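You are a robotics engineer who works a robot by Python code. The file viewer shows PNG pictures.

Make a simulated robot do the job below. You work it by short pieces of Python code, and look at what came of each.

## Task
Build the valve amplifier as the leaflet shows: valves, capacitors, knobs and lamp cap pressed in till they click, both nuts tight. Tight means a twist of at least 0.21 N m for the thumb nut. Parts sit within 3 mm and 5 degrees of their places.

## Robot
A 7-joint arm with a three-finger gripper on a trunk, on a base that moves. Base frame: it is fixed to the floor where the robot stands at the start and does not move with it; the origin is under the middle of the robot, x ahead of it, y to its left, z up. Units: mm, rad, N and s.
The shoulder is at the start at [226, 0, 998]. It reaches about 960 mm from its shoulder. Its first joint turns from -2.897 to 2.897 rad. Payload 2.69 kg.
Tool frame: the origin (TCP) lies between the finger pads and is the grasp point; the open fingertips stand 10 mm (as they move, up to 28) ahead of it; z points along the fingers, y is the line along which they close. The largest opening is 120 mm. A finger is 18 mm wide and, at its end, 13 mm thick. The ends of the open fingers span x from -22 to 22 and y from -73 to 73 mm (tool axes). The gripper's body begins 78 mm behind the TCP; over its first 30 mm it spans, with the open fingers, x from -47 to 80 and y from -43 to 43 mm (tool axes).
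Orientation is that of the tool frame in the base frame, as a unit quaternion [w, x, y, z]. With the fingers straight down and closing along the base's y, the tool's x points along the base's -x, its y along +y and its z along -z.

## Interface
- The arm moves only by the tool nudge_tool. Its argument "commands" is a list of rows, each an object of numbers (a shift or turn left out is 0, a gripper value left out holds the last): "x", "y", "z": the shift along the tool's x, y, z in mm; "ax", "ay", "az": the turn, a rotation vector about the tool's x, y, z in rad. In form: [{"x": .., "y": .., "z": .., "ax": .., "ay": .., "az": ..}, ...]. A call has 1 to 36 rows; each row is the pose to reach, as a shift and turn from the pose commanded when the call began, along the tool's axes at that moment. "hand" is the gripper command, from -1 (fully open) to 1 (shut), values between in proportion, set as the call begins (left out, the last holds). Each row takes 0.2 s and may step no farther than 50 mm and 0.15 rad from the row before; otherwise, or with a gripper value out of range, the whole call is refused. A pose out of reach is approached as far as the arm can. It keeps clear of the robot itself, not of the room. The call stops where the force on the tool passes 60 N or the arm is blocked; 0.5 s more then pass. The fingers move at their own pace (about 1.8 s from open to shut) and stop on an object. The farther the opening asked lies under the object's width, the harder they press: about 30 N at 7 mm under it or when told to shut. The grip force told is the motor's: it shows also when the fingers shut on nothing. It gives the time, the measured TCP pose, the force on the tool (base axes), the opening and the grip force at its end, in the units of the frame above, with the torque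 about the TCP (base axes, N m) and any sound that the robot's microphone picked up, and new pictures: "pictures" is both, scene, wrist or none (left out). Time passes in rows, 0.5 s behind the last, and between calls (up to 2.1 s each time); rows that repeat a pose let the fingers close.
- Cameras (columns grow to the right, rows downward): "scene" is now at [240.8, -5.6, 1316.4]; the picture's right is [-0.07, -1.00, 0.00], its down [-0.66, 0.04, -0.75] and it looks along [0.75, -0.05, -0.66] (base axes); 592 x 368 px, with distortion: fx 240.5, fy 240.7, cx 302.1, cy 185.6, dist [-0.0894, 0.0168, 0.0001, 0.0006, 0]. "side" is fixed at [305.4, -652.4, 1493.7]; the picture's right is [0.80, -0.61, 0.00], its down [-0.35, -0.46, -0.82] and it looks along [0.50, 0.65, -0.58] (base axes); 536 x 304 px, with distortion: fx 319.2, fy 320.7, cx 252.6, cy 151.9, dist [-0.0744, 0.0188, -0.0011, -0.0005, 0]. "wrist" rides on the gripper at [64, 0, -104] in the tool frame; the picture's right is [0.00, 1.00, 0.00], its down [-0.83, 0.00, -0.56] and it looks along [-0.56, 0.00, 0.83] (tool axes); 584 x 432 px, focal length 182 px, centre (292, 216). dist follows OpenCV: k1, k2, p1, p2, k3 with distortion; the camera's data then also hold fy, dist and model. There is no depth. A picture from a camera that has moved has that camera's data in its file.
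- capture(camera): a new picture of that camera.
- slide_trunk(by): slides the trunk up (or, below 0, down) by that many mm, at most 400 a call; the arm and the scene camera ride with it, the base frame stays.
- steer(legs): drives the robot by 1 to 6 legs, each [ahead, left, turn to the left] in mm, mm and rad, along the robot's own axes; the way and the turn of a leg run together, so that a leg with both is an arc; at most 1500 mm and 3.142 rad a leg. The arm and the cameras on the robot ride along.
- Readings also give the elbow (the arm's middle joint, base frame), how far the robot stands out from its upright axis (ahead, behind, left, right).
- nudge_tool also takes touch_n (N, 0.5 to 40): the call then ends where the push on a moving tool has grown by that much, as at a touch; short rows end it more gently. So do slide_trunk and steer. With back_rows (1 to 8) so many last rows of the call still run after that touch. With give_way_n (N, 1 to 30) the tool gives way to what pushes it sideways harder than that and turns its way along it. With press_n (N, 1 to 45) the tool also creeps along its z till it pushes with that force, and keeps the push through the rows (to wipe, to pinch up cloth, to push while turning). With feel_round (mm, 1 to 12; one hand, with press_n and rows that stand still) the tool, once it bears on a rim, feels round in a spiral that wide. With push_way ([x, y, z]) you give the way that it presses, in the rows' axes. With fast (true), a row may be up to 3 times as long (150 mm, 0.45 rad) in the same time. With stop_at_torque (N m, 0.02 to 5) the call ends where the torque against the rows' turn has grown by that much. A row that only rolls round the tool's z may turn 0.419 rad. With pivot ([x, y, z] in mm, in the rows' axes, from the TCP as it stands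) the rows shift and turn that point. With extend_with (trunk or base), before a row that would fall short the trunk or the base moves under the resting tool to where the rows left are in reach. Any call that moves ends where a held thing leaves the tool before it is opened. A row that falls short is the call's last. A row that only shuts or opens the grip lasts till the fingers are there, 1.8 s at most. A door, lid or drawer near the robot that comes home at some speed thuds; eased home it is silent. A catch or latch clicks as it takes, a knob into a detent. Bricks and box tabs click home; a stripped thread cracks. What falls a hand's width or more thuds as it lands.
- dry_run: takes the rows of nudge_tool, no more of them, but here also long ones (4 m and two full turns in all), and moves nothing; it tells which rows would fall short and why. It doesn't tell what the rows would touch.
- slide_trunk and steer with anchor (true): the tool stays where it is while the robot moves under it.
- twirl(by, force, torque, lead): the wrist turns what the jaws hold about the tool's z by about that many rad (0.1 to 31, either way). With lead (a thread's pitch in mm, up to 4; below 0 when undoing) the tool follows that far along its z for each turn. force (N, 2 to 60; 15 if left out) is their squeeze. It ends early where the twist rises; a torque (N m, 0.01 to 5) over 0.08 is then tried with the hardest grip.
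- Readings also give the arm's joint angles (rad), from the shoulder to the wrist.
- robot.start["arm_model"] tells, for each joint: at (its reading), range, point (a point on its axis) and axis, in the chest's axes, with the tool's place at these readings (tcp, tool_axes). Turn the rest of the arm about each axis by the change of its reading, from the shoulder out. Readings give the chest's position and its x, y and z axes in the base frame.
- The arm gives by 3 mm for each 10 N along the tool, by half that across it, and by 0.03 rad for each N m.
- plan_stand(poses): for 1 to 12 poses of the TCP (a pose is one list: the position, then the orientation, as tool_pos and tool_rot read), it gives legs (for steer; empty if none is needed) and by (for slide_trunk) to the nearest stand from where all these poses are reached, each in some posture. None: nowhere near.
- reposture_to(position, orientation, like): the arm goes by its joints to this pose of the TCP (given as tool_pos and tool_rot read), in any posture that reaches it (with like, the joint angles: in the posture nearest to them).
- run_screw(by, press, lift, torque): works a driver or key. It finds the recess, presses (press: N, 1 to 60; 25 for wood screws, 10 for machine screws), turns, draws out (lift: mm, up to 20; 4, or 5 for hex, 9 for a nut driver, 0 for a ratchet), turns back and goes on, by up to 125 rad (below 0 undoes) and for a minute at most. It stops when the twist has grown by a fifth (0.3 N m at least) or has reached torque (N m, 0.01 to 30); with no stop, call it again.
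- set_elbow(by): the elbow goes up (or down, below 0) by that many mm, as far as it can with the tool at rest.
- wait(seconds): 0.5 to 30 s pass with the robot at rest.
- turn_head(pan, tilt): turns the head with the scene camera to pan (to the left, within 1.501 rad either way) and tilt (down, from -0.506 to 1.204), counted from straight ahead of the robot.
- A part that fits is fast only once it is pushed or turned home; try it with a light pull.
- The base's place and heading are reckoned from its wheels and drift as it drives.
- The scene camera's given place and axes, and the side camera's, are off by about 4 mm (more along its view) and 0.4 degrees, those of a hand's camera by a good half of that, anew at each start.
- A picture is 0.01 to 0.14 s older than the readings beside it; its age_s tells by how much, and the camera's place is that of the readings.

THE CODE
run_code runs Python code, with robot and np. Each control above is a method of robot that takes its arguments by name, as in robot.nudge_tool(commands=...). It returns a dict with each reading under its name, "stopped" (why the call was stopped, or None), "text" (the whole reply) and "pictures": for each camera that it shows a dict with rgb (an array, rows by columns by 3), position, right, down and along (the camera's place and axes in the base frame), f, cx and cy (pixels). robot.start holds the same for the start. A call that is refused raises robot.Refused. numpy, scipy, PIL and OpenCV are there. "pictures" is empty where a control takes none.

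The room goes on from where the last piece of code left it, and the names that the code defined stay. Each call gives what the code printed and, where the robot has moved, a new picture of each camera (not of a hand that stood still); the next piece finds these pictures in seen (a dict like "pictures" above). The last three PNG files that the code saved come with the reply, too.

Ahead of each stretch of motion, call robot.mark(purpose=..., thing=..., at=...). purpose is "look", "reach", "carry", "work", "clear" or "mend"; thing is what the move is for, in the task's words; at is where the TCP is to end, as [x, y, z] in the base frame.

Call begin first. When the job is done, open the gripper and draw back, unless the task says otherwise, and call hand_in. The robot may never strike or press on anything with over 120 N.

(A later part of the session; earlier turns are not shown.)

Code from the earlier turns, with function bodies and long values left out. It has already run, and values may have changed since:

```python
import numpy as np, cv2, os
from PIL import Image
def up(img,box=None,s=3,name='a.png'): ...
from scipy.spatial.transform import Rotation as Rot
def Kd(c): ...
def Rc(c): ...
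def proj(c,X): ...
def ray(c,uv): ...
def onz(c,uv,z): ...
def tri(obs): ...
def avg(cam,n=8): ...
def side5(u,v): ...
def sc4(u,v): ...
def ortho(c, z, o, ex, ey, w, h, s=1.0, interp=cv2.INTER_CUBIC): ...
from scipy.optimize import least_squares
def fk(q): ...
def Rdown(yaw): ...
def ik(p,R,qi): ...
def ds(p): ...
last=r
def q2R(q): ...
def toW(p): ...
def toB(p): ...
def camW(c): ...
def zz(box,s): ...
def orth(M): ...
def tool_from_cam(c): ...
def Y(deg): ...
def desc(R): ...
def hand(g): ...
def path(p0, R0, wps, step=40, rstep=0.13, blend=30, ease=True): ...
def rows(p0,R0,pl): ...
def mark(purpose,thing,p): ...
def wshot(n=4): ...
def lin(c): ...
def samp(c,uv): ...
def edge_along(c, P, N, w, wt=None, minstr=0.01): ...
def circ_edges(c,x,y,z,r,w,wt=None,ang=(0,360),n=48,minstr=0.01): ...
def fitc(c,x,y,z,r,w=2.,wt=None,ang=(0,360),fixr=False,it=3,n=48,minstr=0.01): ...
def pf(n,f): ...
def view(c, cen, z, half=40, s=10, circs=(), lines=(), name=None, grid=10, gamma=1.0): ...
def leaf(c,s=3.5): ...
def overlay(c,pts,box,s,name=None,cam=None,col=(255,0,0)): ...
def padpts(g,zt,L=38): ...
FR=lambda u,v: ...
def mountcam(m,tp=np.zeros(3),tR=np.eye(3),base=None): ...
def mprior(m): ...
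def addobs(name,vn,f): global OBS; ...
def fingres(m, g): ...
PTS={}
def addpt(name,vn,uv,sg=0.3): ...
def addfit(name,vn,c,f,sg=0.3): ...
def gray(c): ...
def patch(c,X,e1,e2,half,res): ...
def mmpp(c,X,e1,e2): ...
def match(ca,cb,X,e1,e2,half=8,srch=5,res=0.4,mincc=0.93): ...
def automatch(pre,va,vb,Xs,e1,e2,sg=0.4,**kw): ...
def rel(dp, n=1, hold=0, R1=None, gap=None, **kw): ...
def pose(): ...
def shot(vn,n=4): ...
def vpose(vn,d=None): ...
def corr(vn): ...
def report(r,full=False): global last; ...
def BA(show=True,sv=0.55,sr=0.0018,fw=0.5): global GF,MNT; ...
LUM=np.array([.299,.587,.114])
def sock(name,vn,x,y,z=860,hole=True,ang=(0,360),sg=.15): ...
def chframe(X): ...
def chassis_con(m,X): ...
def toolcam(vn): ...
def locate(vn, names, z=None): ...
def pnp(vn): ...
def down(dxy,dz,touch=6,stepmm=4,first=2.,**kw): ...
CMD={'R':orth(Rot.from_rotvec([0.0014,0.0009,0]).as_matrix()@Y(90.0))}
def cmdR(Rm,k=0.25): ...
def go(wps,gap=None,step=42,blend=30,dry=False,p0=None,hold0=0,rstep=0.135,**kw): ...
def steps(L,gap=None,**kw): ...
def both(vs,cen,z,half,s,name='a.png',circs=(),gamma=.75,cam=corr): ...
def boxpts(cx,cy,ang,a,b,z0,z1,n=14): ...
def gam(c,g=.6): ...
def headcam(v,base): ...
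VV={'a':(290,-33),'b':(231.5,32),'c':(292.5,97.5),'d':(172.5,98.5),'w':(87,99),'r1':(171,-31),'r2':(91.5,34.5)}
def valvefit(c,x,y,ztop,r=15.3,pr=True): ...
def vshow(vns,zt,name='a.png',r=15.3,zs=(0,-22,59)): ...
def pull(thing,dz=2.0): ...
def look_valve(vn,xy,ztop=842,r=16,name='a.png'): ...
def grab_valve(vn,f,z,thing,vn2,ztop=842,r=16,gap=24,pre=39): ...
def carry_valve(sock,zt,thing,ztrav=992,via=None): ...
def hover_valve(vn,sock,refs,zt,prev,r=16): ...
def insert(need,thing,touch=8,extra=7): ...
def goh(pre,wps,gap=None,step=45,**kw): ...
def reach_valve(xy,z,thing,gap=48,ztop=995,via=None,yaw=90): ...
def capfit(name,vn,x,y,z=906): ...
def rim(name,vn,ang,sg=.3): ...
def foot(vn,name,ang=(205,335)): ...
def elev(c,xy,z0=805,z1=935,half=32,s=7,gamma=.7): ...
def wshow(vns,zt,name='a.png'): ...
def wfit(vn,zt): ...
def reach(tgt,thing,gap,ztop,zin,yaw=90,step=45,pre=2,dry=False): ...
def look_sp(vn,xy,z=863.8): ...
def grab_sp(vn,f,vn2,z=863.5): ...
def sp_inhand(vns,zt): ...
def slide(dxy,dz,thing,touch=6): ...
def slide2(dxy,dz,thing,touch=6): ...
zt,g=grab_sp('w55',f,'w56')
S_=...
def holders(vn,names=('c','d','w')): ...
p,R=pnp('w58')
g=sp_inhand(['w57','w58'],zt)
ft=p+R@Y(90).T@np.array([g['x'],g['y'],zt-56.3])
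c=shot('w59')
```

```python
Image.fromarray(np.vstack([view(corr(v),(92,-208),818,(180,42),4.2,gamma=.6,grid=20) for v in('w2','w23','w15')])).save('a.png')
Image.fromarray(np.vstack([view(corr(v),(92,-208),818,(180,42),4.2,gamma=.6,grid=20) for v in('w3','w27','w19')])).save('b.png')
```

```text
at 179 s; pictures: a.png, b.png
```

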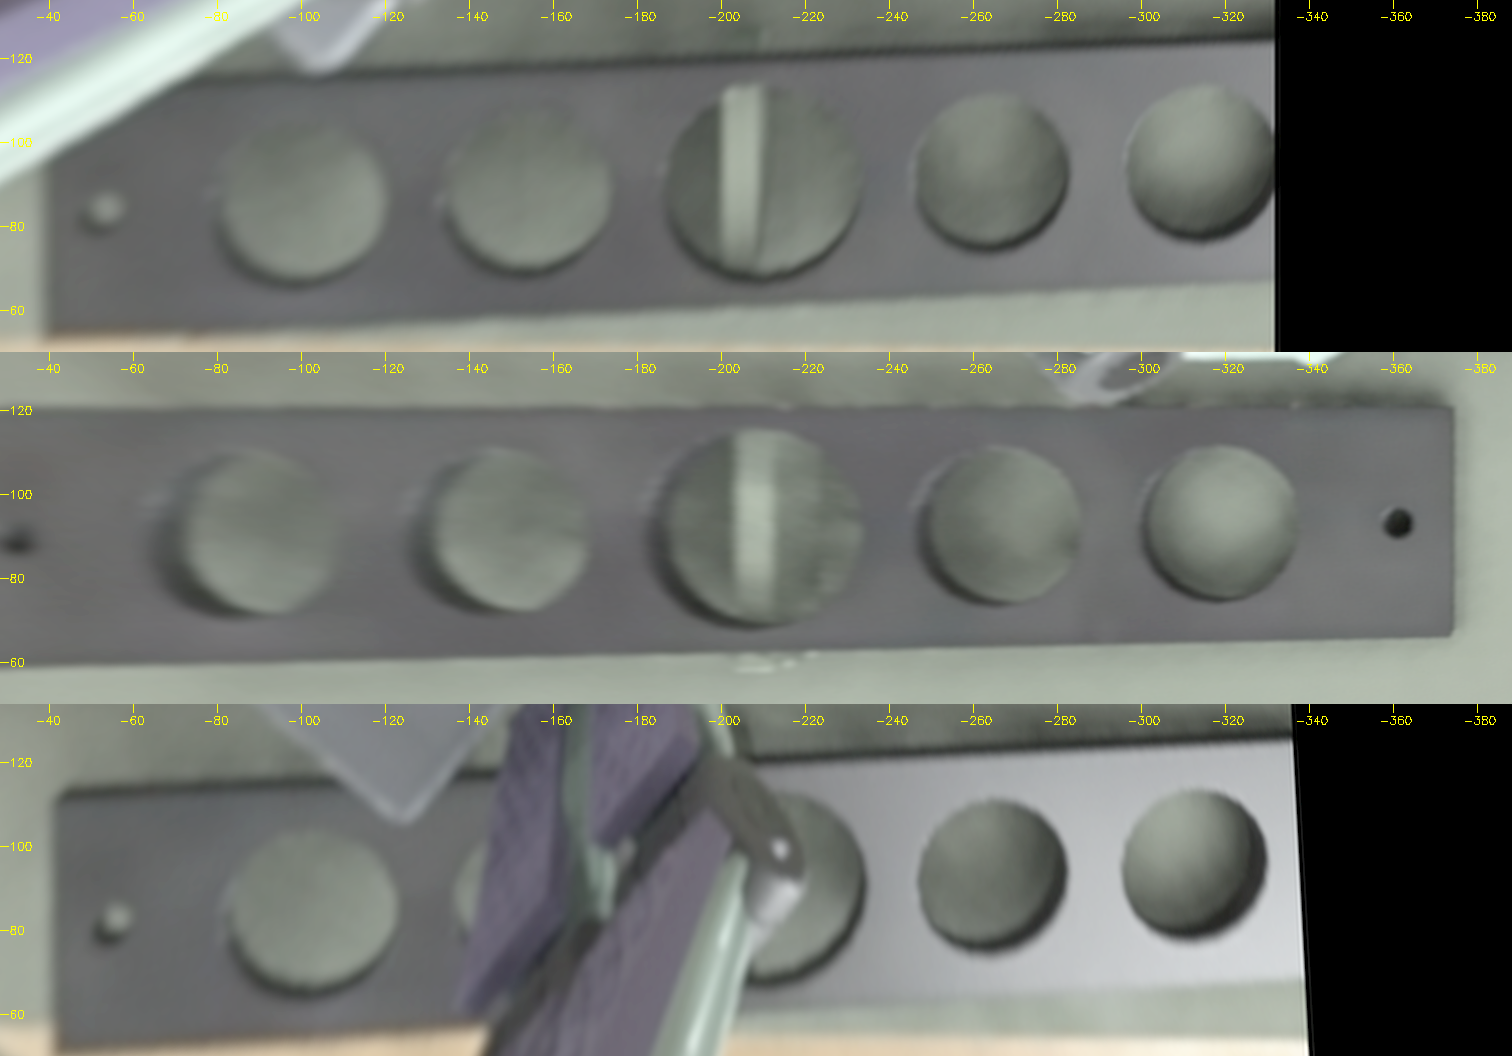

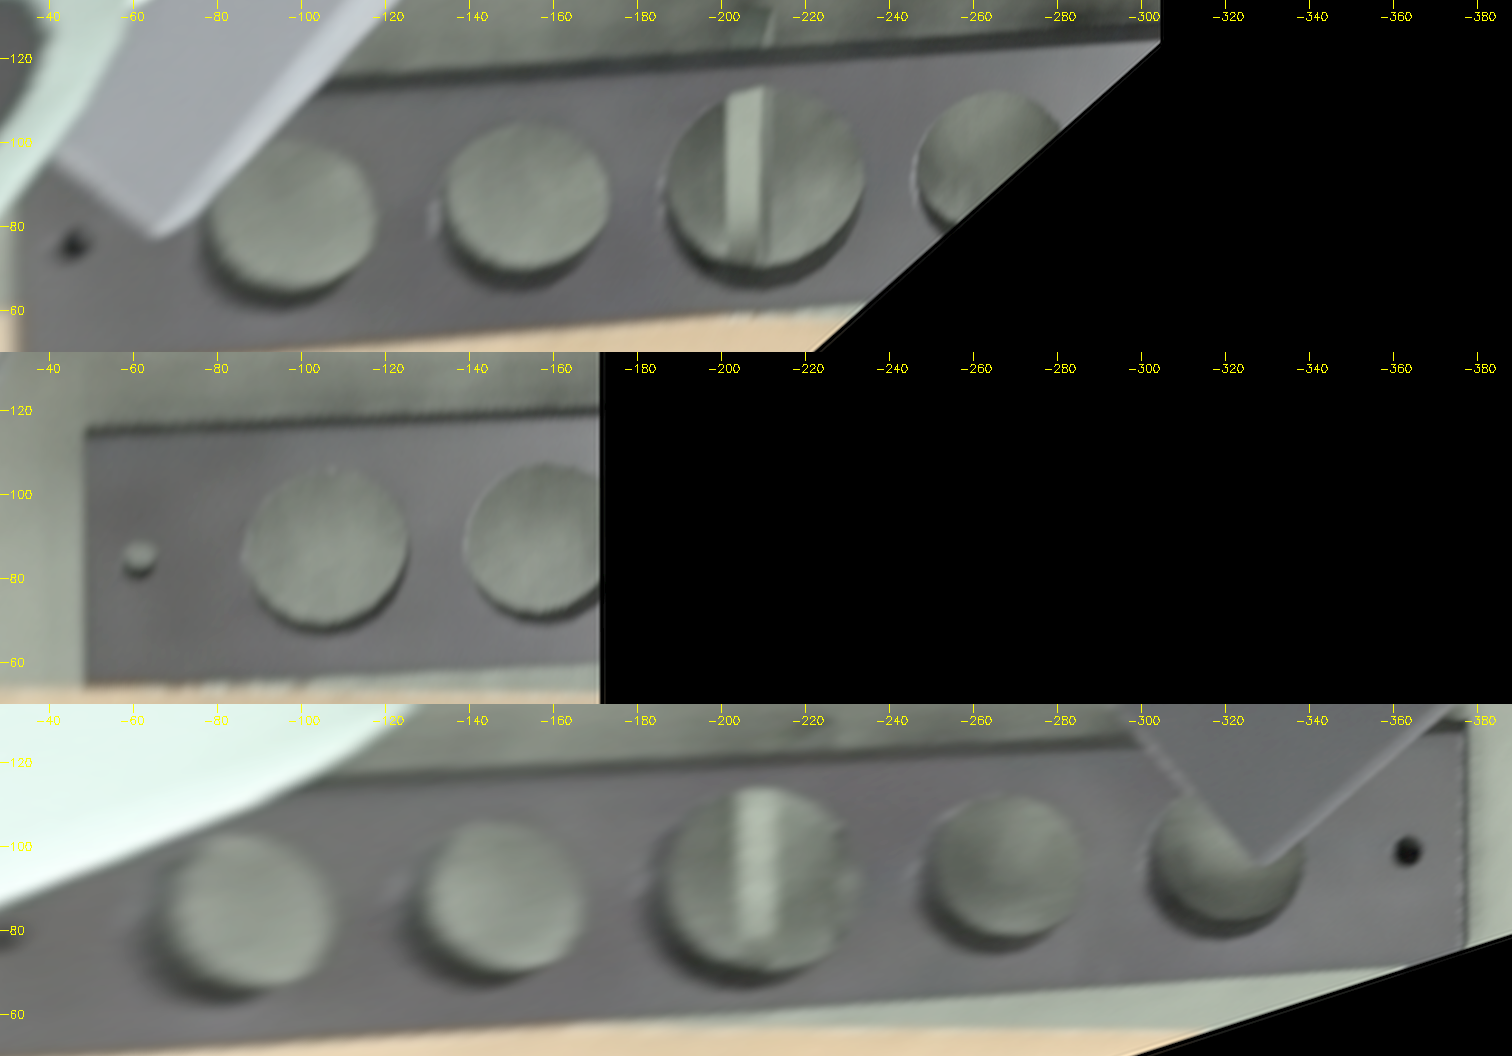

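```python
RP=Rot.from_rotvec([0.0625,0,0]).as_matrix()@Y(89.6);nP=-RP[:,2];GP=np.array([92.0,-266.8,817.0])
p0=pose()[0];tgt=GP+nP*(21.6+30);print(tgt,desc(RP))
wp=[([p0[0],p0[1],975],CMD['R'],32),([176,145,995],Y(90)),([135,-60,965],Y(90)),(GP+nP*105+[5,20,0],RP),(tgt,RP,28)]
pl=path(p0,CMD['R'],wp,step=45);print(np.array([q[0] for q in pl[:6]]))
go(wp,dry=True,hold0=2,step=45)
mark('reach','guard plate',tgt);r=goh([(0,0,0)]*2,wp,gap=50)
c=shot('w60');up(gam(c,.7)['rgb'],(152,0,432,310),4,'b.png')
```

```text
[  92.   -270.02  868.5 ] yaw 89.60 zaxis(mrad) [ 0.  62.5]
[[181.31 183.94 912.57]
 [181.31 183.94 943.49]
 [180.41 177.33 973.05]
 [175.45 144.35 990.54]
 [167.23 101.15 988.58]
 [158.68  58.4  982.33]]
18 every row is in reach
t 183.9 stop None | tcp [  90.71 -270.28  868.82] yaw 89.35 zaxis(mrad) [-0.6 63.1] dif [0.8 2.3 1.6] | F [0.  0.3 1.1] M [ 0.02  0.01 -0.01] gap 49.5 grip 0.0 q [-0.283, 1.859, 1.454, 2.054, 1.25, 1.597, -0.201]
    rows 18 miss [-1.29 -0.26  0.32]
at 184 s; pictures: scene, wrist, side, b.png
```

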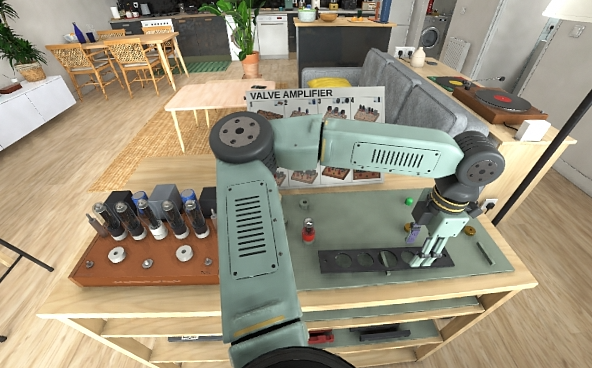

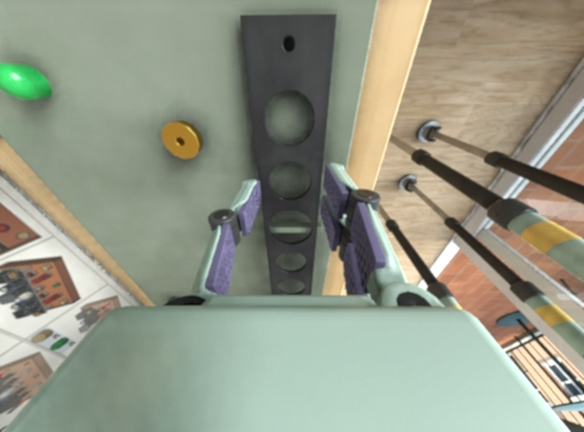

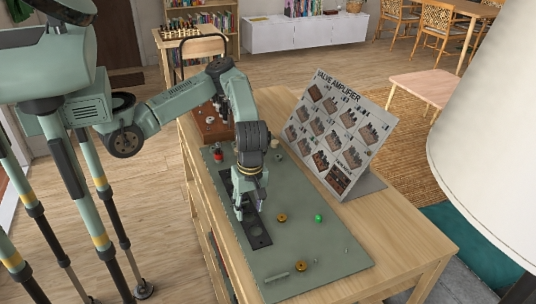

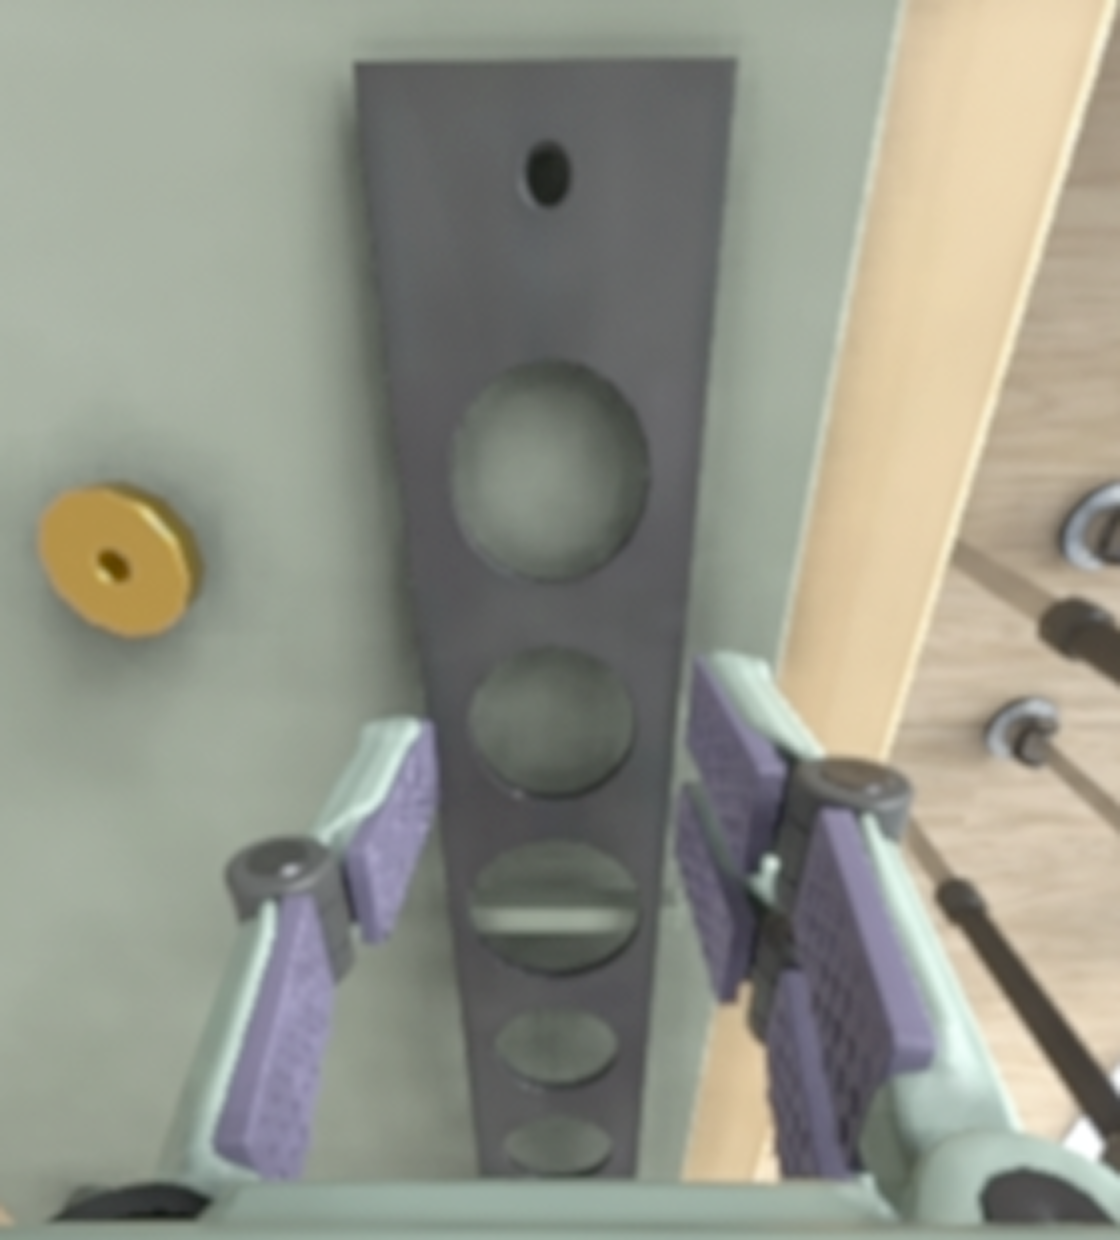

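```python
print(pose()); print(GP,RP,nP); print(PTS)
```

```text
(array([  90.71, -270.28,  868.82]), array([[-0.01, -1.  , -0.  ],
       [-1.  ,  0.01,  0.06],
       [-0.06,  0.  , -1.  ]]))
[  92.  -266.8  817. ] [[-0.01 -1.    0.  ]
 [-1.    0.01  0.06]
 [-0.06  0.   -1.  ]] [-0.   -0.06  1.  ]
{'cap1': array([ 283.64, -194.81,  866.84]), 'cap2': array([ 310.79, -290.54,  868.18]), 'nut1': array([ 176.84, -302.32,  819.37]), 'L10': array([ 397.28, -273.52,  833.9 ]), 'L19': array([ 397.21, -255.24,  834.18]), 'L20': array([ 405.84, -255.25,  850.81]), 'L28': array([ 397.03, -236.89,  834.81]), 'L29': array([ 405.78, -237.03,  851.09]), 'L37': array([ 396.84, -218.7 ,  835.36]), 'L38': array([ 405.57, -218.98,  851.62]), 'L45': array([ 387.65, -200.68,  820.29]), 'L46': array([ 396.56, -200.73,  836.12]), 'L47': array([ 405.57, -200.69,  851.75]), 'L48': array([ 414.26, -200.76,  867.91]), 'L56': array([ 404.79, -183.41,  853.4 ]), 'L58': array([ 423.35, -182.7 ,  883.56]), 'L63': array([ 387.36, -165.17,  821.65]), 'L64': array([ 396.25, -165.05,  837.2 ]), 'L65': array([ 404.86, -165.21,  853.33]), 'L67': array([ 423.03, -164.93,  884.1 ]), 'L73': array([ 396.21, -146.95,  837.31]), 'L74': array([ 404.59, -147.66,  854.03]), 'L75': array([ 413.64, -147.48,  869.3 ]), 'L77': array([ 431.72, -146.98,  900.11]), 'L84': array([ 413.1 , -130.26,  870.32]), 'L93': array([ 414.3 , -111.73,  869.03]), 'L9': array([ 387.63, -273.2 ,  820.23]), 'L82': array([ 395.44, -129.76,  837.75]), 'L83': array([ 404.68, -129.31,  852.95]), 'L91': array([ 392.32, -116.03,  841.26]), 'L92': array([ 406.53, -109.17,  851.27]), 'L94': array([557.86,  37.57, 805.49]), 'L95': array([884.97, 346.94, 698.94]), 'L100': array([395.16, -94.6 , 838.15]), 'L104': array([550.43,  41.79, 846.61]), 'L112':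 array([459.49, -27.41, 864.42]), 's5': array([181.7 , 226.49, 857.65]), 's4': array([182.27, 277.45, 857.66]), 'r2': array([120.04, 252.19, 857.64]), 'ringL': array([259.47, 394.02, 857.68]), 's3': array([182.9 , 331.32, 857.65]), 's2': array([183.52, 385.2 , 857.64]), 'r1': array([121.86, 411.87, 857.65]), 'ringR': array([258.01, 266.9 , 857.68]), 's1': array([184.09, 436.13, 857.65]), 'lampb': array([ 98.65, 332.27, 846.86]), 'capR': array([258.06, 266.36, 906.7 ]), 'capL': array([259.57, 394.24, 906.58]), 'sp1': array([ 197.29, -462.57,  863.52]), 'sp2': array([ 287.72, -463.21,  863.64]), 'studR': array([181.25, 183.45, 925.  ]), 'studL': array([184.6 , 479.15, 925.  ]), 'hc': array([292.12,  97.66, 820.  ]), 'hd': array([172.04,  98.56, 820.  ]), 'hw': array([ 86.99,  99.21, 820.  ])}
at 184 s; pictures: none, as the robot has not moved
```

```python
c=corr('w60');up(c['rgb'],None,2,'a.png')
print(vpose('w60'))
im=view(c,(92,-290),815,95,5,name='b.png',gamma=.7)
```

```text
(array([  90.71, -270.28,  868.82]), array([[-0.01, -1.  , -0.  ],
       [-1.  ,  0.01,  0.06],
       [-0.06,  0.  , -1.  ]]))
at 184 s; pictures: a.png, b.png
```

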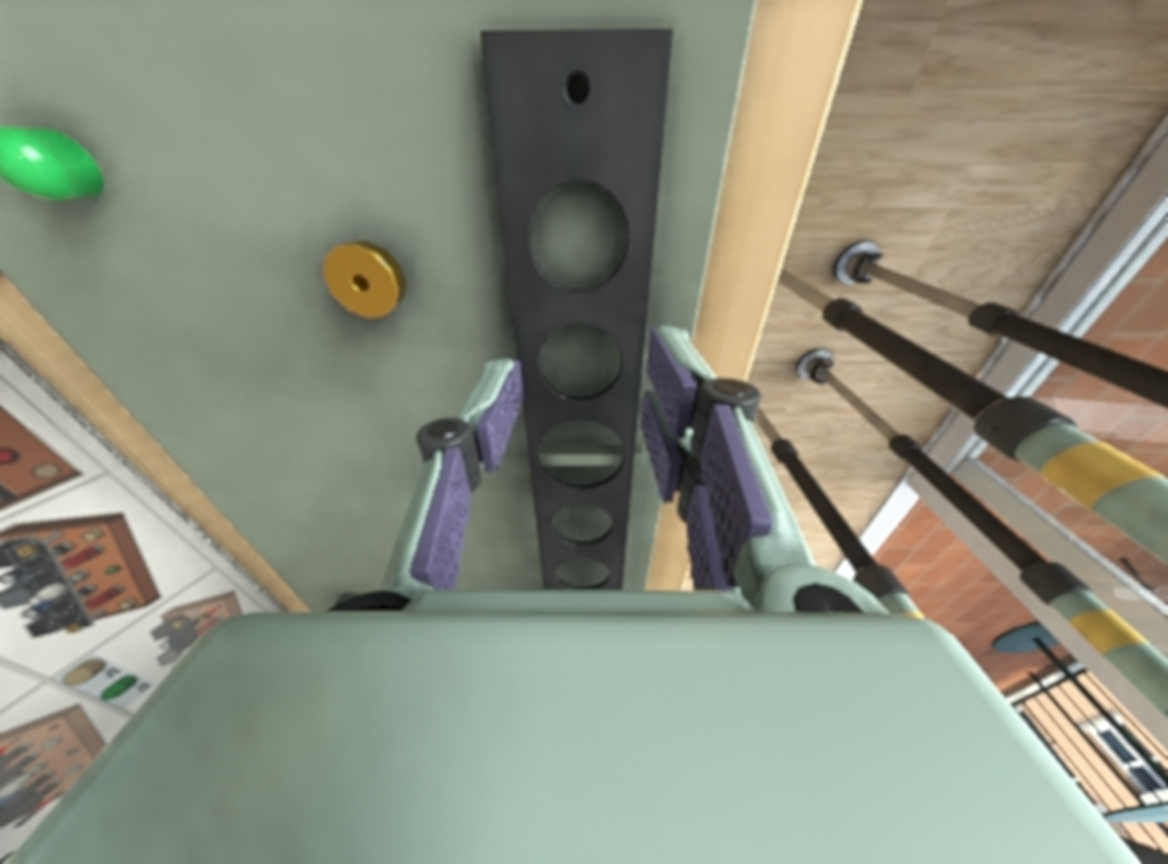

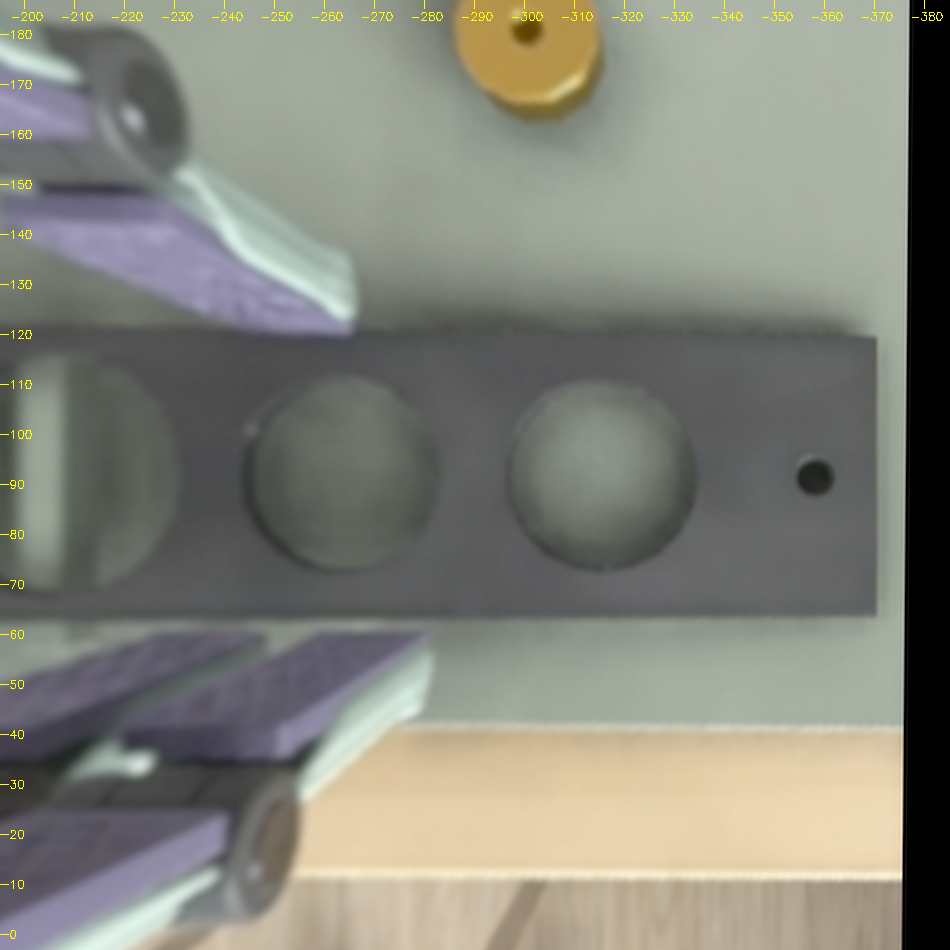

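```python
PL=dict(W=57.,H=160.,us=147.85,rs=3.5,u1=104.9,u2=53.9,rv=19.,rc=23.)
def platepts(P,ulo=-158,uhi=-75):
    E=[] # (kind, local point, local normal (dark->bright))
    for u in np.arange(ulo,uhi,4.):
        E.append(('far',[u,P['W']/2],[0,1]));E.append(('near',[u,-P['W']/2],[0,-1]))
    for v in np.arange(-24,25,3.): E.append(('end',[-P['H'],v],[-1,0]))
    for a in np.arange(0,2*np.pi,np.pi/10):
        n=np.array([np.cos(a),np.sin(a)]);E.append(('stud',np.array([-P['us'],0])+P['rs']*n,n))
    for k,u0 in(('h1',P['u1']),('h2',P['u2'])):
        for a in np.radians(np.arange(100,261,8)):
            n=np.array([np.cos(a),np.sin(a)]);E.append((k,np.array([-u0,0])+P['rv']*n,-n))
    return E
def PR(v): # plate axes: columns u,v,n ; v=(yaw,pitch,roll)
    return Rot.from_euler('zxy',[v[0],v[1],v[2]]).as_matrix()@np.array([[0,1,0],[1,0,0],[0,0,1.]]).T
def L2W(x,q):
    q=np.atleast_2d(q);A=PR(x[3:6]);return x[:3]+q[:,:1]*A[:,0]+q[:,1:2]*A[:,1]
def platefit(c,x0,P,w=2.5,free=(),kinds=('far','near','end','stud','h1'),uhi=-75,prior=None,pr=True,sign={}):
    x=np.array(x0,float);P=dict(P)
    for it in range(3):
        obs=[]
        for k,q,n in platepts(P,uhi=uhi):
            if k not in kinds: continue
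            A=PR(x[3:6]);N=n[0]*A[:,0]+n[1]*A[:,1]
            e=edge_along(c,L2W(x,np.array(q)),[N],w if it==0 else 1.5,LUM*sign.get(k,1),minstr=.002)
            if len(e): obs.append((k,e[0]))
        K=np.array([o[0] for o in obs]);V=ray(c,np.array([o[1] for o in obs]))
        def res(y):
            xx=y[:6];Q=dict(P);Q.update(zip(free,y[6:]));A=PR(xx[3:6]);t=((xx[:3]-c['position'])@A[:,2])/(V@A[:,2]);X=c['position']+V*t[:,None]-xx[:3];u,v=X@A[:,0],X@A[:,1]
            r=np.select([K=='far',K=='near',K=='end',K=='stud',K=='h1',K=='h2'],[v-Q['W']/2,-v-Q['W']/2,-u-Q['H'],np.hypot(u+Q['us'],v)-Q['rs'],np.hypot(u+Q['u1'],v)-Q['rv'],np.hypot(u+Q['u2'],v)-Q['rv']])
            return np.r_[r/.2,(xx-x0)/np.array(prior if prior is not None else [5,5,2,.05,.02,.01])]
        s=least_squares(res,np.r_[x,[P[k] for k in free]],loss='soft_l1',x_scale='jac');x=s.x[:6];P.update(zip(free,s.x[6:]))
    r=s.fun[:-6]*.2
    if pr:
        print('plate',x[:3].round(2),'ang deg',np.degrees(x[3:]).round(2),{k:round(P[k],2) for k in free},{k:(int((K==k).sum()),round(r[K==k].mean(),2),round(r[K==k].std(),2)) for k in kinds if (K==k).any()})
    return x,P,np.array([o[1] for o in obs])
x0=np.array([92.4,-210.8,820.5,np.radians(-.39),np.radians(3.5),0]);print(PR(x0[3:]))
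c=corr('w60')
x,P,e=platefit(c,x0,PL,free=('W','H','rs','rv'))
x2,P2,e=platefit(c,x0,PL,free=('W','H','rs','rv'),prior=[5,5,.1,.05,.002,.002])
im=cv2.resize(c['rgb'][0:260,210:370],None,fx=5,fy=5,interpolation=cv2.INTER_CUBIC)
for uv in e: cv2.circle(im,(int((uv[0]-210+.5)*5),int((uv[1]+.5)*5)),2,(255,0,0),-1)
Image.fromarray(im).save('a.png')
```

```text
[[ 0.01  1.   -0.  ]
 [ 1.   -0.01 -0.06]
 [ 0.06 -0.    1.  ]]
plate [  94.06 -210.32  843.36] ang deg [-0.9   6.83  0.08] {'W': np.float64(52.99), 'H': np.float64(159.54), 'rs': np.float64(3.49), 'rv': np.float64(17.36)} {'far': (21, np.float64(0.11), np.float64(0.52)), 'near': (21, np.float64(-0.05), np.float64(0.08)), 'end': (17, np.float64(-0.0), np.float64(0.23)), 'stud': (20, np.float64(-0.08), np.float64(0.35)), 'h1': (21, np.float64(0.08), np.float64(0.77))}
plate [  93.59 -210.85  820.55] ang deg [-0.62  3.43  0.01] {'W': np.float64(58.58), 'H': np.float64(160.63), 'rs': np.float64(3.8), 'rv': np.float64(17.37)} {'far': (21, np.float64(0.16), np.float64(0.49)), 'near': (21, np.float64(-0.06), np.float64(0.21)), 'end': (17, np.float64(0.0), np.float64(0.18)), 'stud': (20, np.float64(-0.08), np.float64(0.42)), 'h1': (21, np.float64(-0.03), np.float64(0.72))}
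at 184 s; pictures: a.png
```

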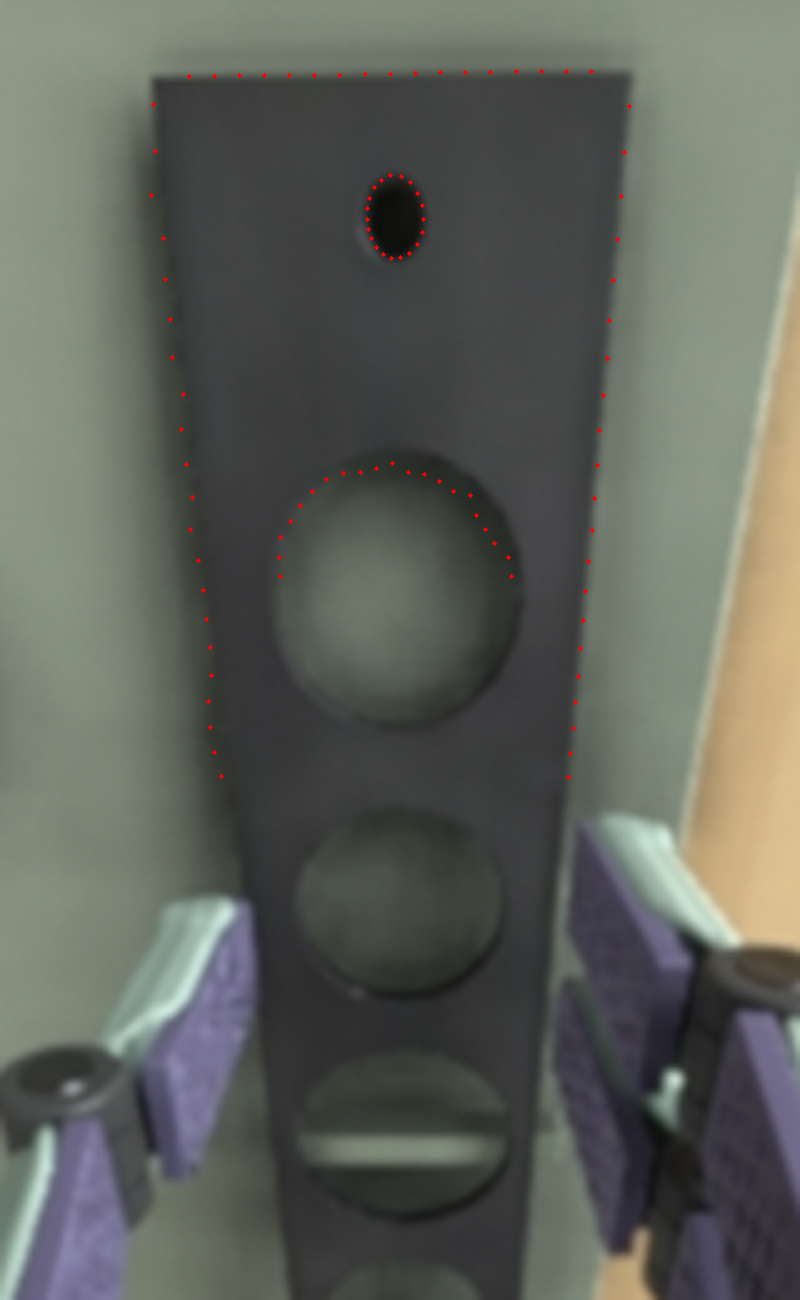

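```python
p0=pose()[0];tg=np.array([92.0,-268.2,838.6]);d=tg-p0
mark('reach','guard plate',tg)
L=[d*f for f in (.1,.25,.4,.55,.7,.85,.95,1)]
L=[np.array([d[0]*min(1,2*f),d[1]*f,d[2]*f]) for f in (.1,.25,.4,.55,.7,.85,.95,1)]
r=steps(L,gap=72,touch_n=5)
c=shot('w61',3);up(c['rgb'],(150,0,440,330),3,'a.png')
```

```text
t 185.9 stop None | tcp [  93.2  -268.39  838.18] yaw 89.32 zaxis(mrad) [ 0.6 62.6] dif [-0.4  0.7 -0.2] | F [ 0.2 -1.3  0.3] M [-0.01 -0.02 -0.02] gap 71.5 grip 0.2 q [-0.283, 1.824, 1.515, 2.077, 1.307, 1.557, -0.208]
    moved [  2.49   1.89 -30.64]
at 186 s; pictures: scene, wrist, side, a.png
```

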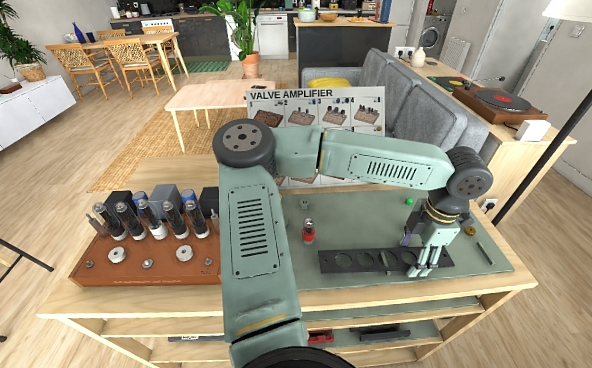

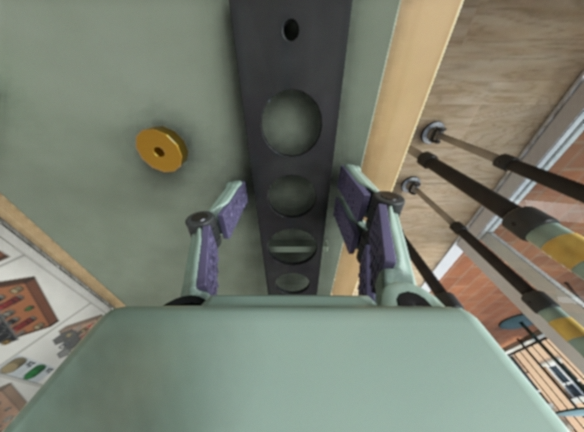

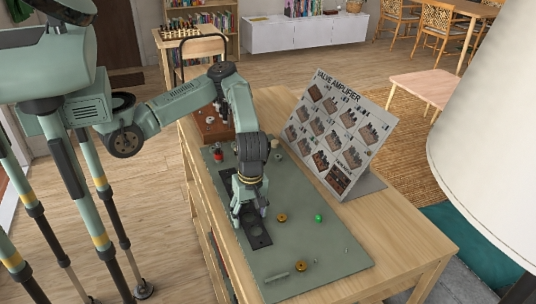

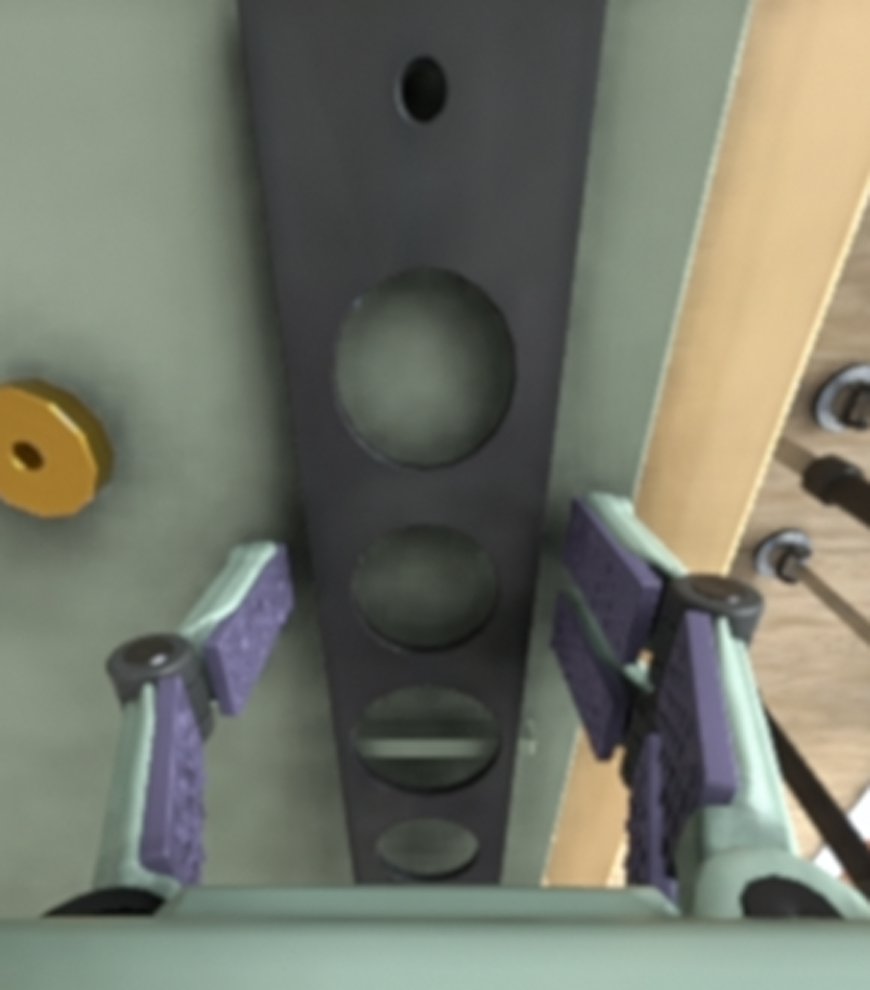

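```python
ob=[]
for v in('w60','w61'):
    c=corr(v);f=fitc(c,91.4,-358.5,811,3.5,2,LUM,n=24,minstr=.002);pf(v,f);ob.append((c,proj(c,[f['x'],f['y'],f['z']])[0]))
print(tri(ob))
both(['w60','w61'],(92,-310),814.3,(65,45),6,gamma=.6)
c=corr('w61');p,R=vpose('w61')
tips=[p+R@np.array([x,y,26.]) for x,y in[(9,-35.75),(-9,-35.75),(22,35.75),(-22,35.75)]]
print(tips)
overlay(c,tips,(200,120,400,280),5,'b.png');
```

```text
w60 (91.43 -358.61 811.0) r 3.75 n 24 rms 0.10
w61 (92.33 -358.46 811.0) r 3.81 n 24 rms 0.05
(array([  91.94, -359.63,  802.26]), [array([-0.62, -0.18]), array([0.78, 0.23])])
[array([ 128.86, -276.16,  811.67]), array([ 129.07, -258.2 ,  812.79]), array([  57.21, -288.29,  810.86]), array([  57.73, -244.38,  813.62])]
at 186 s; pictures: a.png, b.png
```

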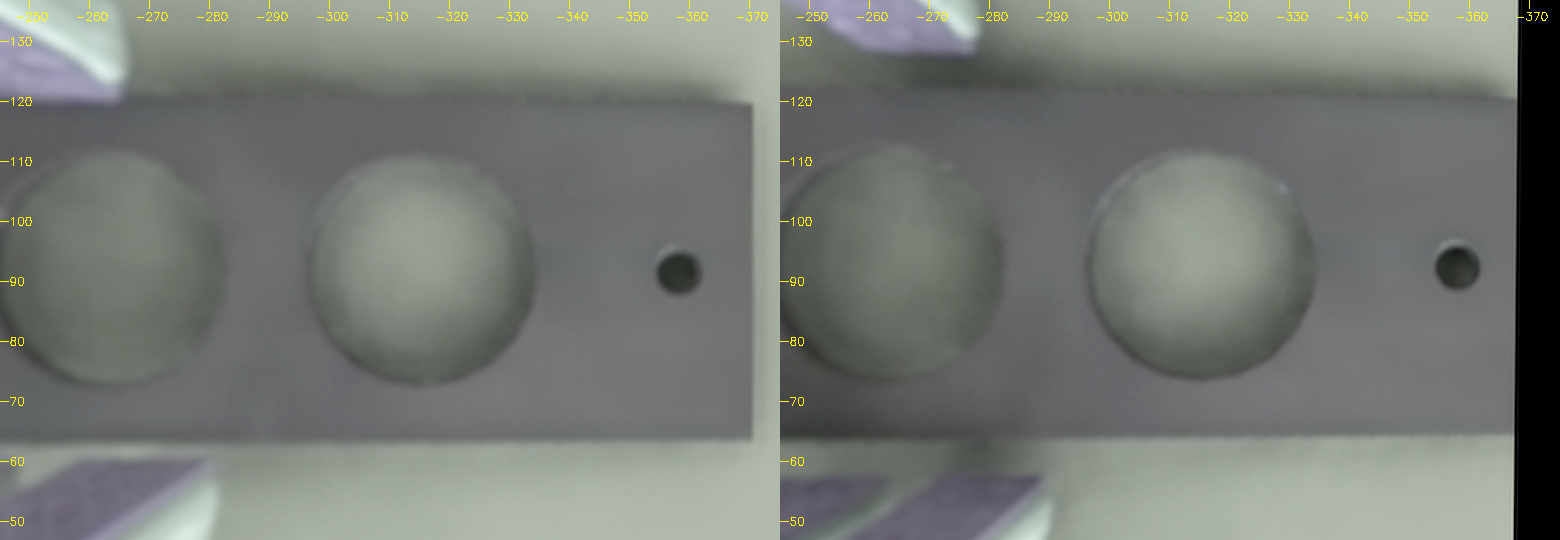

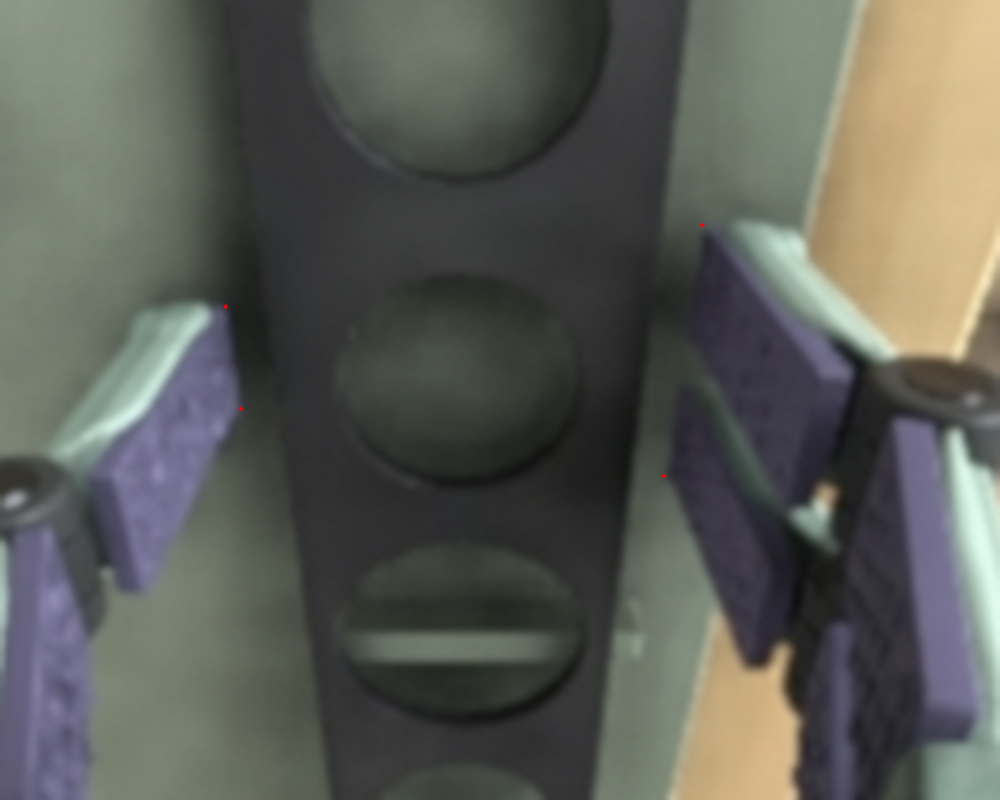

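```python
mark('reach','guard plate',pose()[0])
r=steps([(0,0,0)]*3,gap=47)
c=shot('w62',3);up(c['rgb'],(150,0,440,330),3,'a.png')
```

```text
t 187.3 stop None | tcp [  93.06 -268.56  838.19] yaw 89.35 zaxis(mrad) [ 0.5 62.7] dif [-0.5  0.7 -0.2] | F [ 0.7 -0.2 -1.8] M [-0.03 -0.01  0.01] gap 58.0 grip 30.2 q [-0.283, 1.824, 1.515, 2.075, 1.307, 1.557, -0.209]
    mean force: [-0.39, 0.08, 0.08]
    moved [-0.14 -0.18  0.01]
at 187 s; pictures: scene, wrist, side, a.png
```

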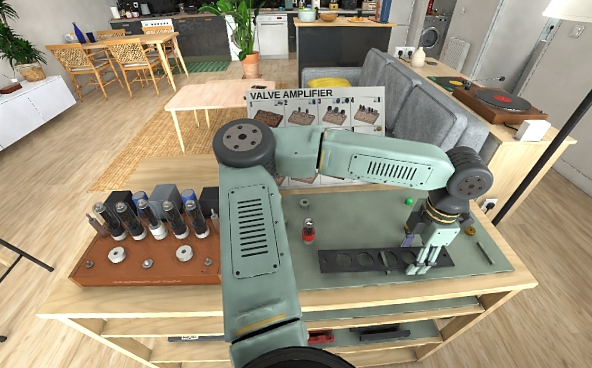

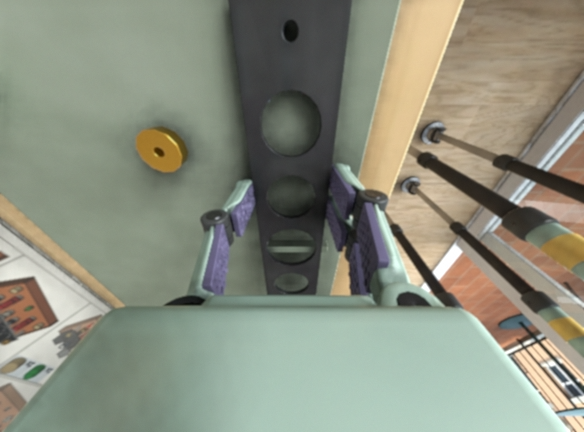

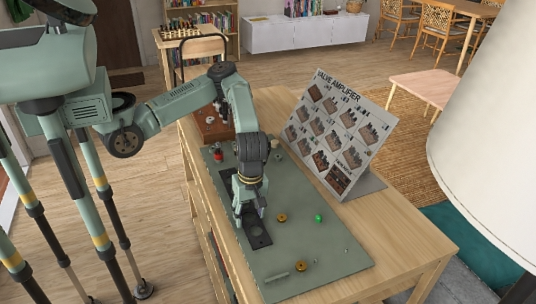

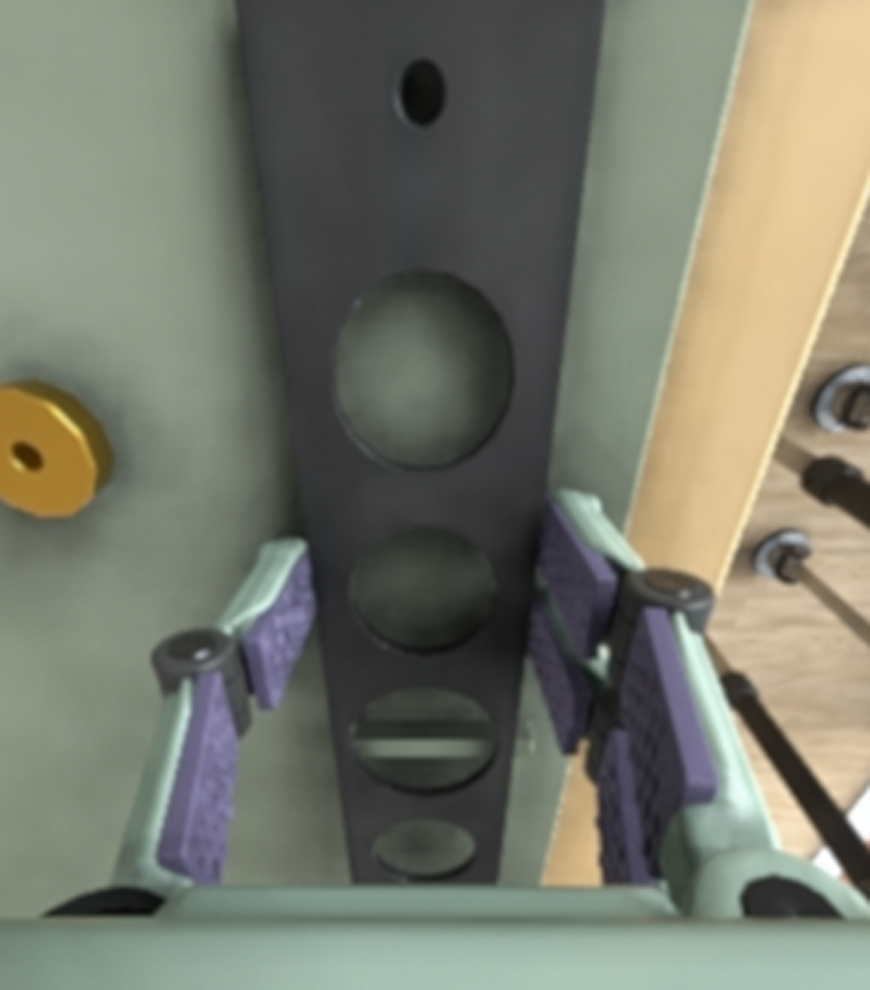

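```python
p0=pose()[0];tg=np.array([98,-262,925.]);mark('carry','guard plate',tg)
r=go([(p0+[0,0,18],CMD['R'],9),(p0+[1,1,45],Y(89.35),18),(tg,Y(89.35),22)],blend=20)
print('elbow',toW(last['elbow']))
c=shot('w63',3);up(c['rgb'],(150,0,440,330),3,'a.png')
S=avg('scene',4);up(S['rgb'],(270,150,520,310),4,'b.png')
```

```text
t 189.1 stop None | tcp [  96.92 -262.25  925.54] yaw 89.23 zaxis(mrad) [-3.  -1.2] dif [-0.5  1.5  0.5] | F [-0.3 -0.3 -1.8] M [-0.09 -0.03  0.01] gap 58.0 grip 29.7 q [-0.356, 1.899, 1.321, 2.033, 1.162, 1.634, -0.15]
    rows 7 miss [-1.08 -0.25  0.54]
elbow [ 121.34   99.   1122.  ]
at 189 s; pictures: scene, wrist, side, a.png, b.png
```

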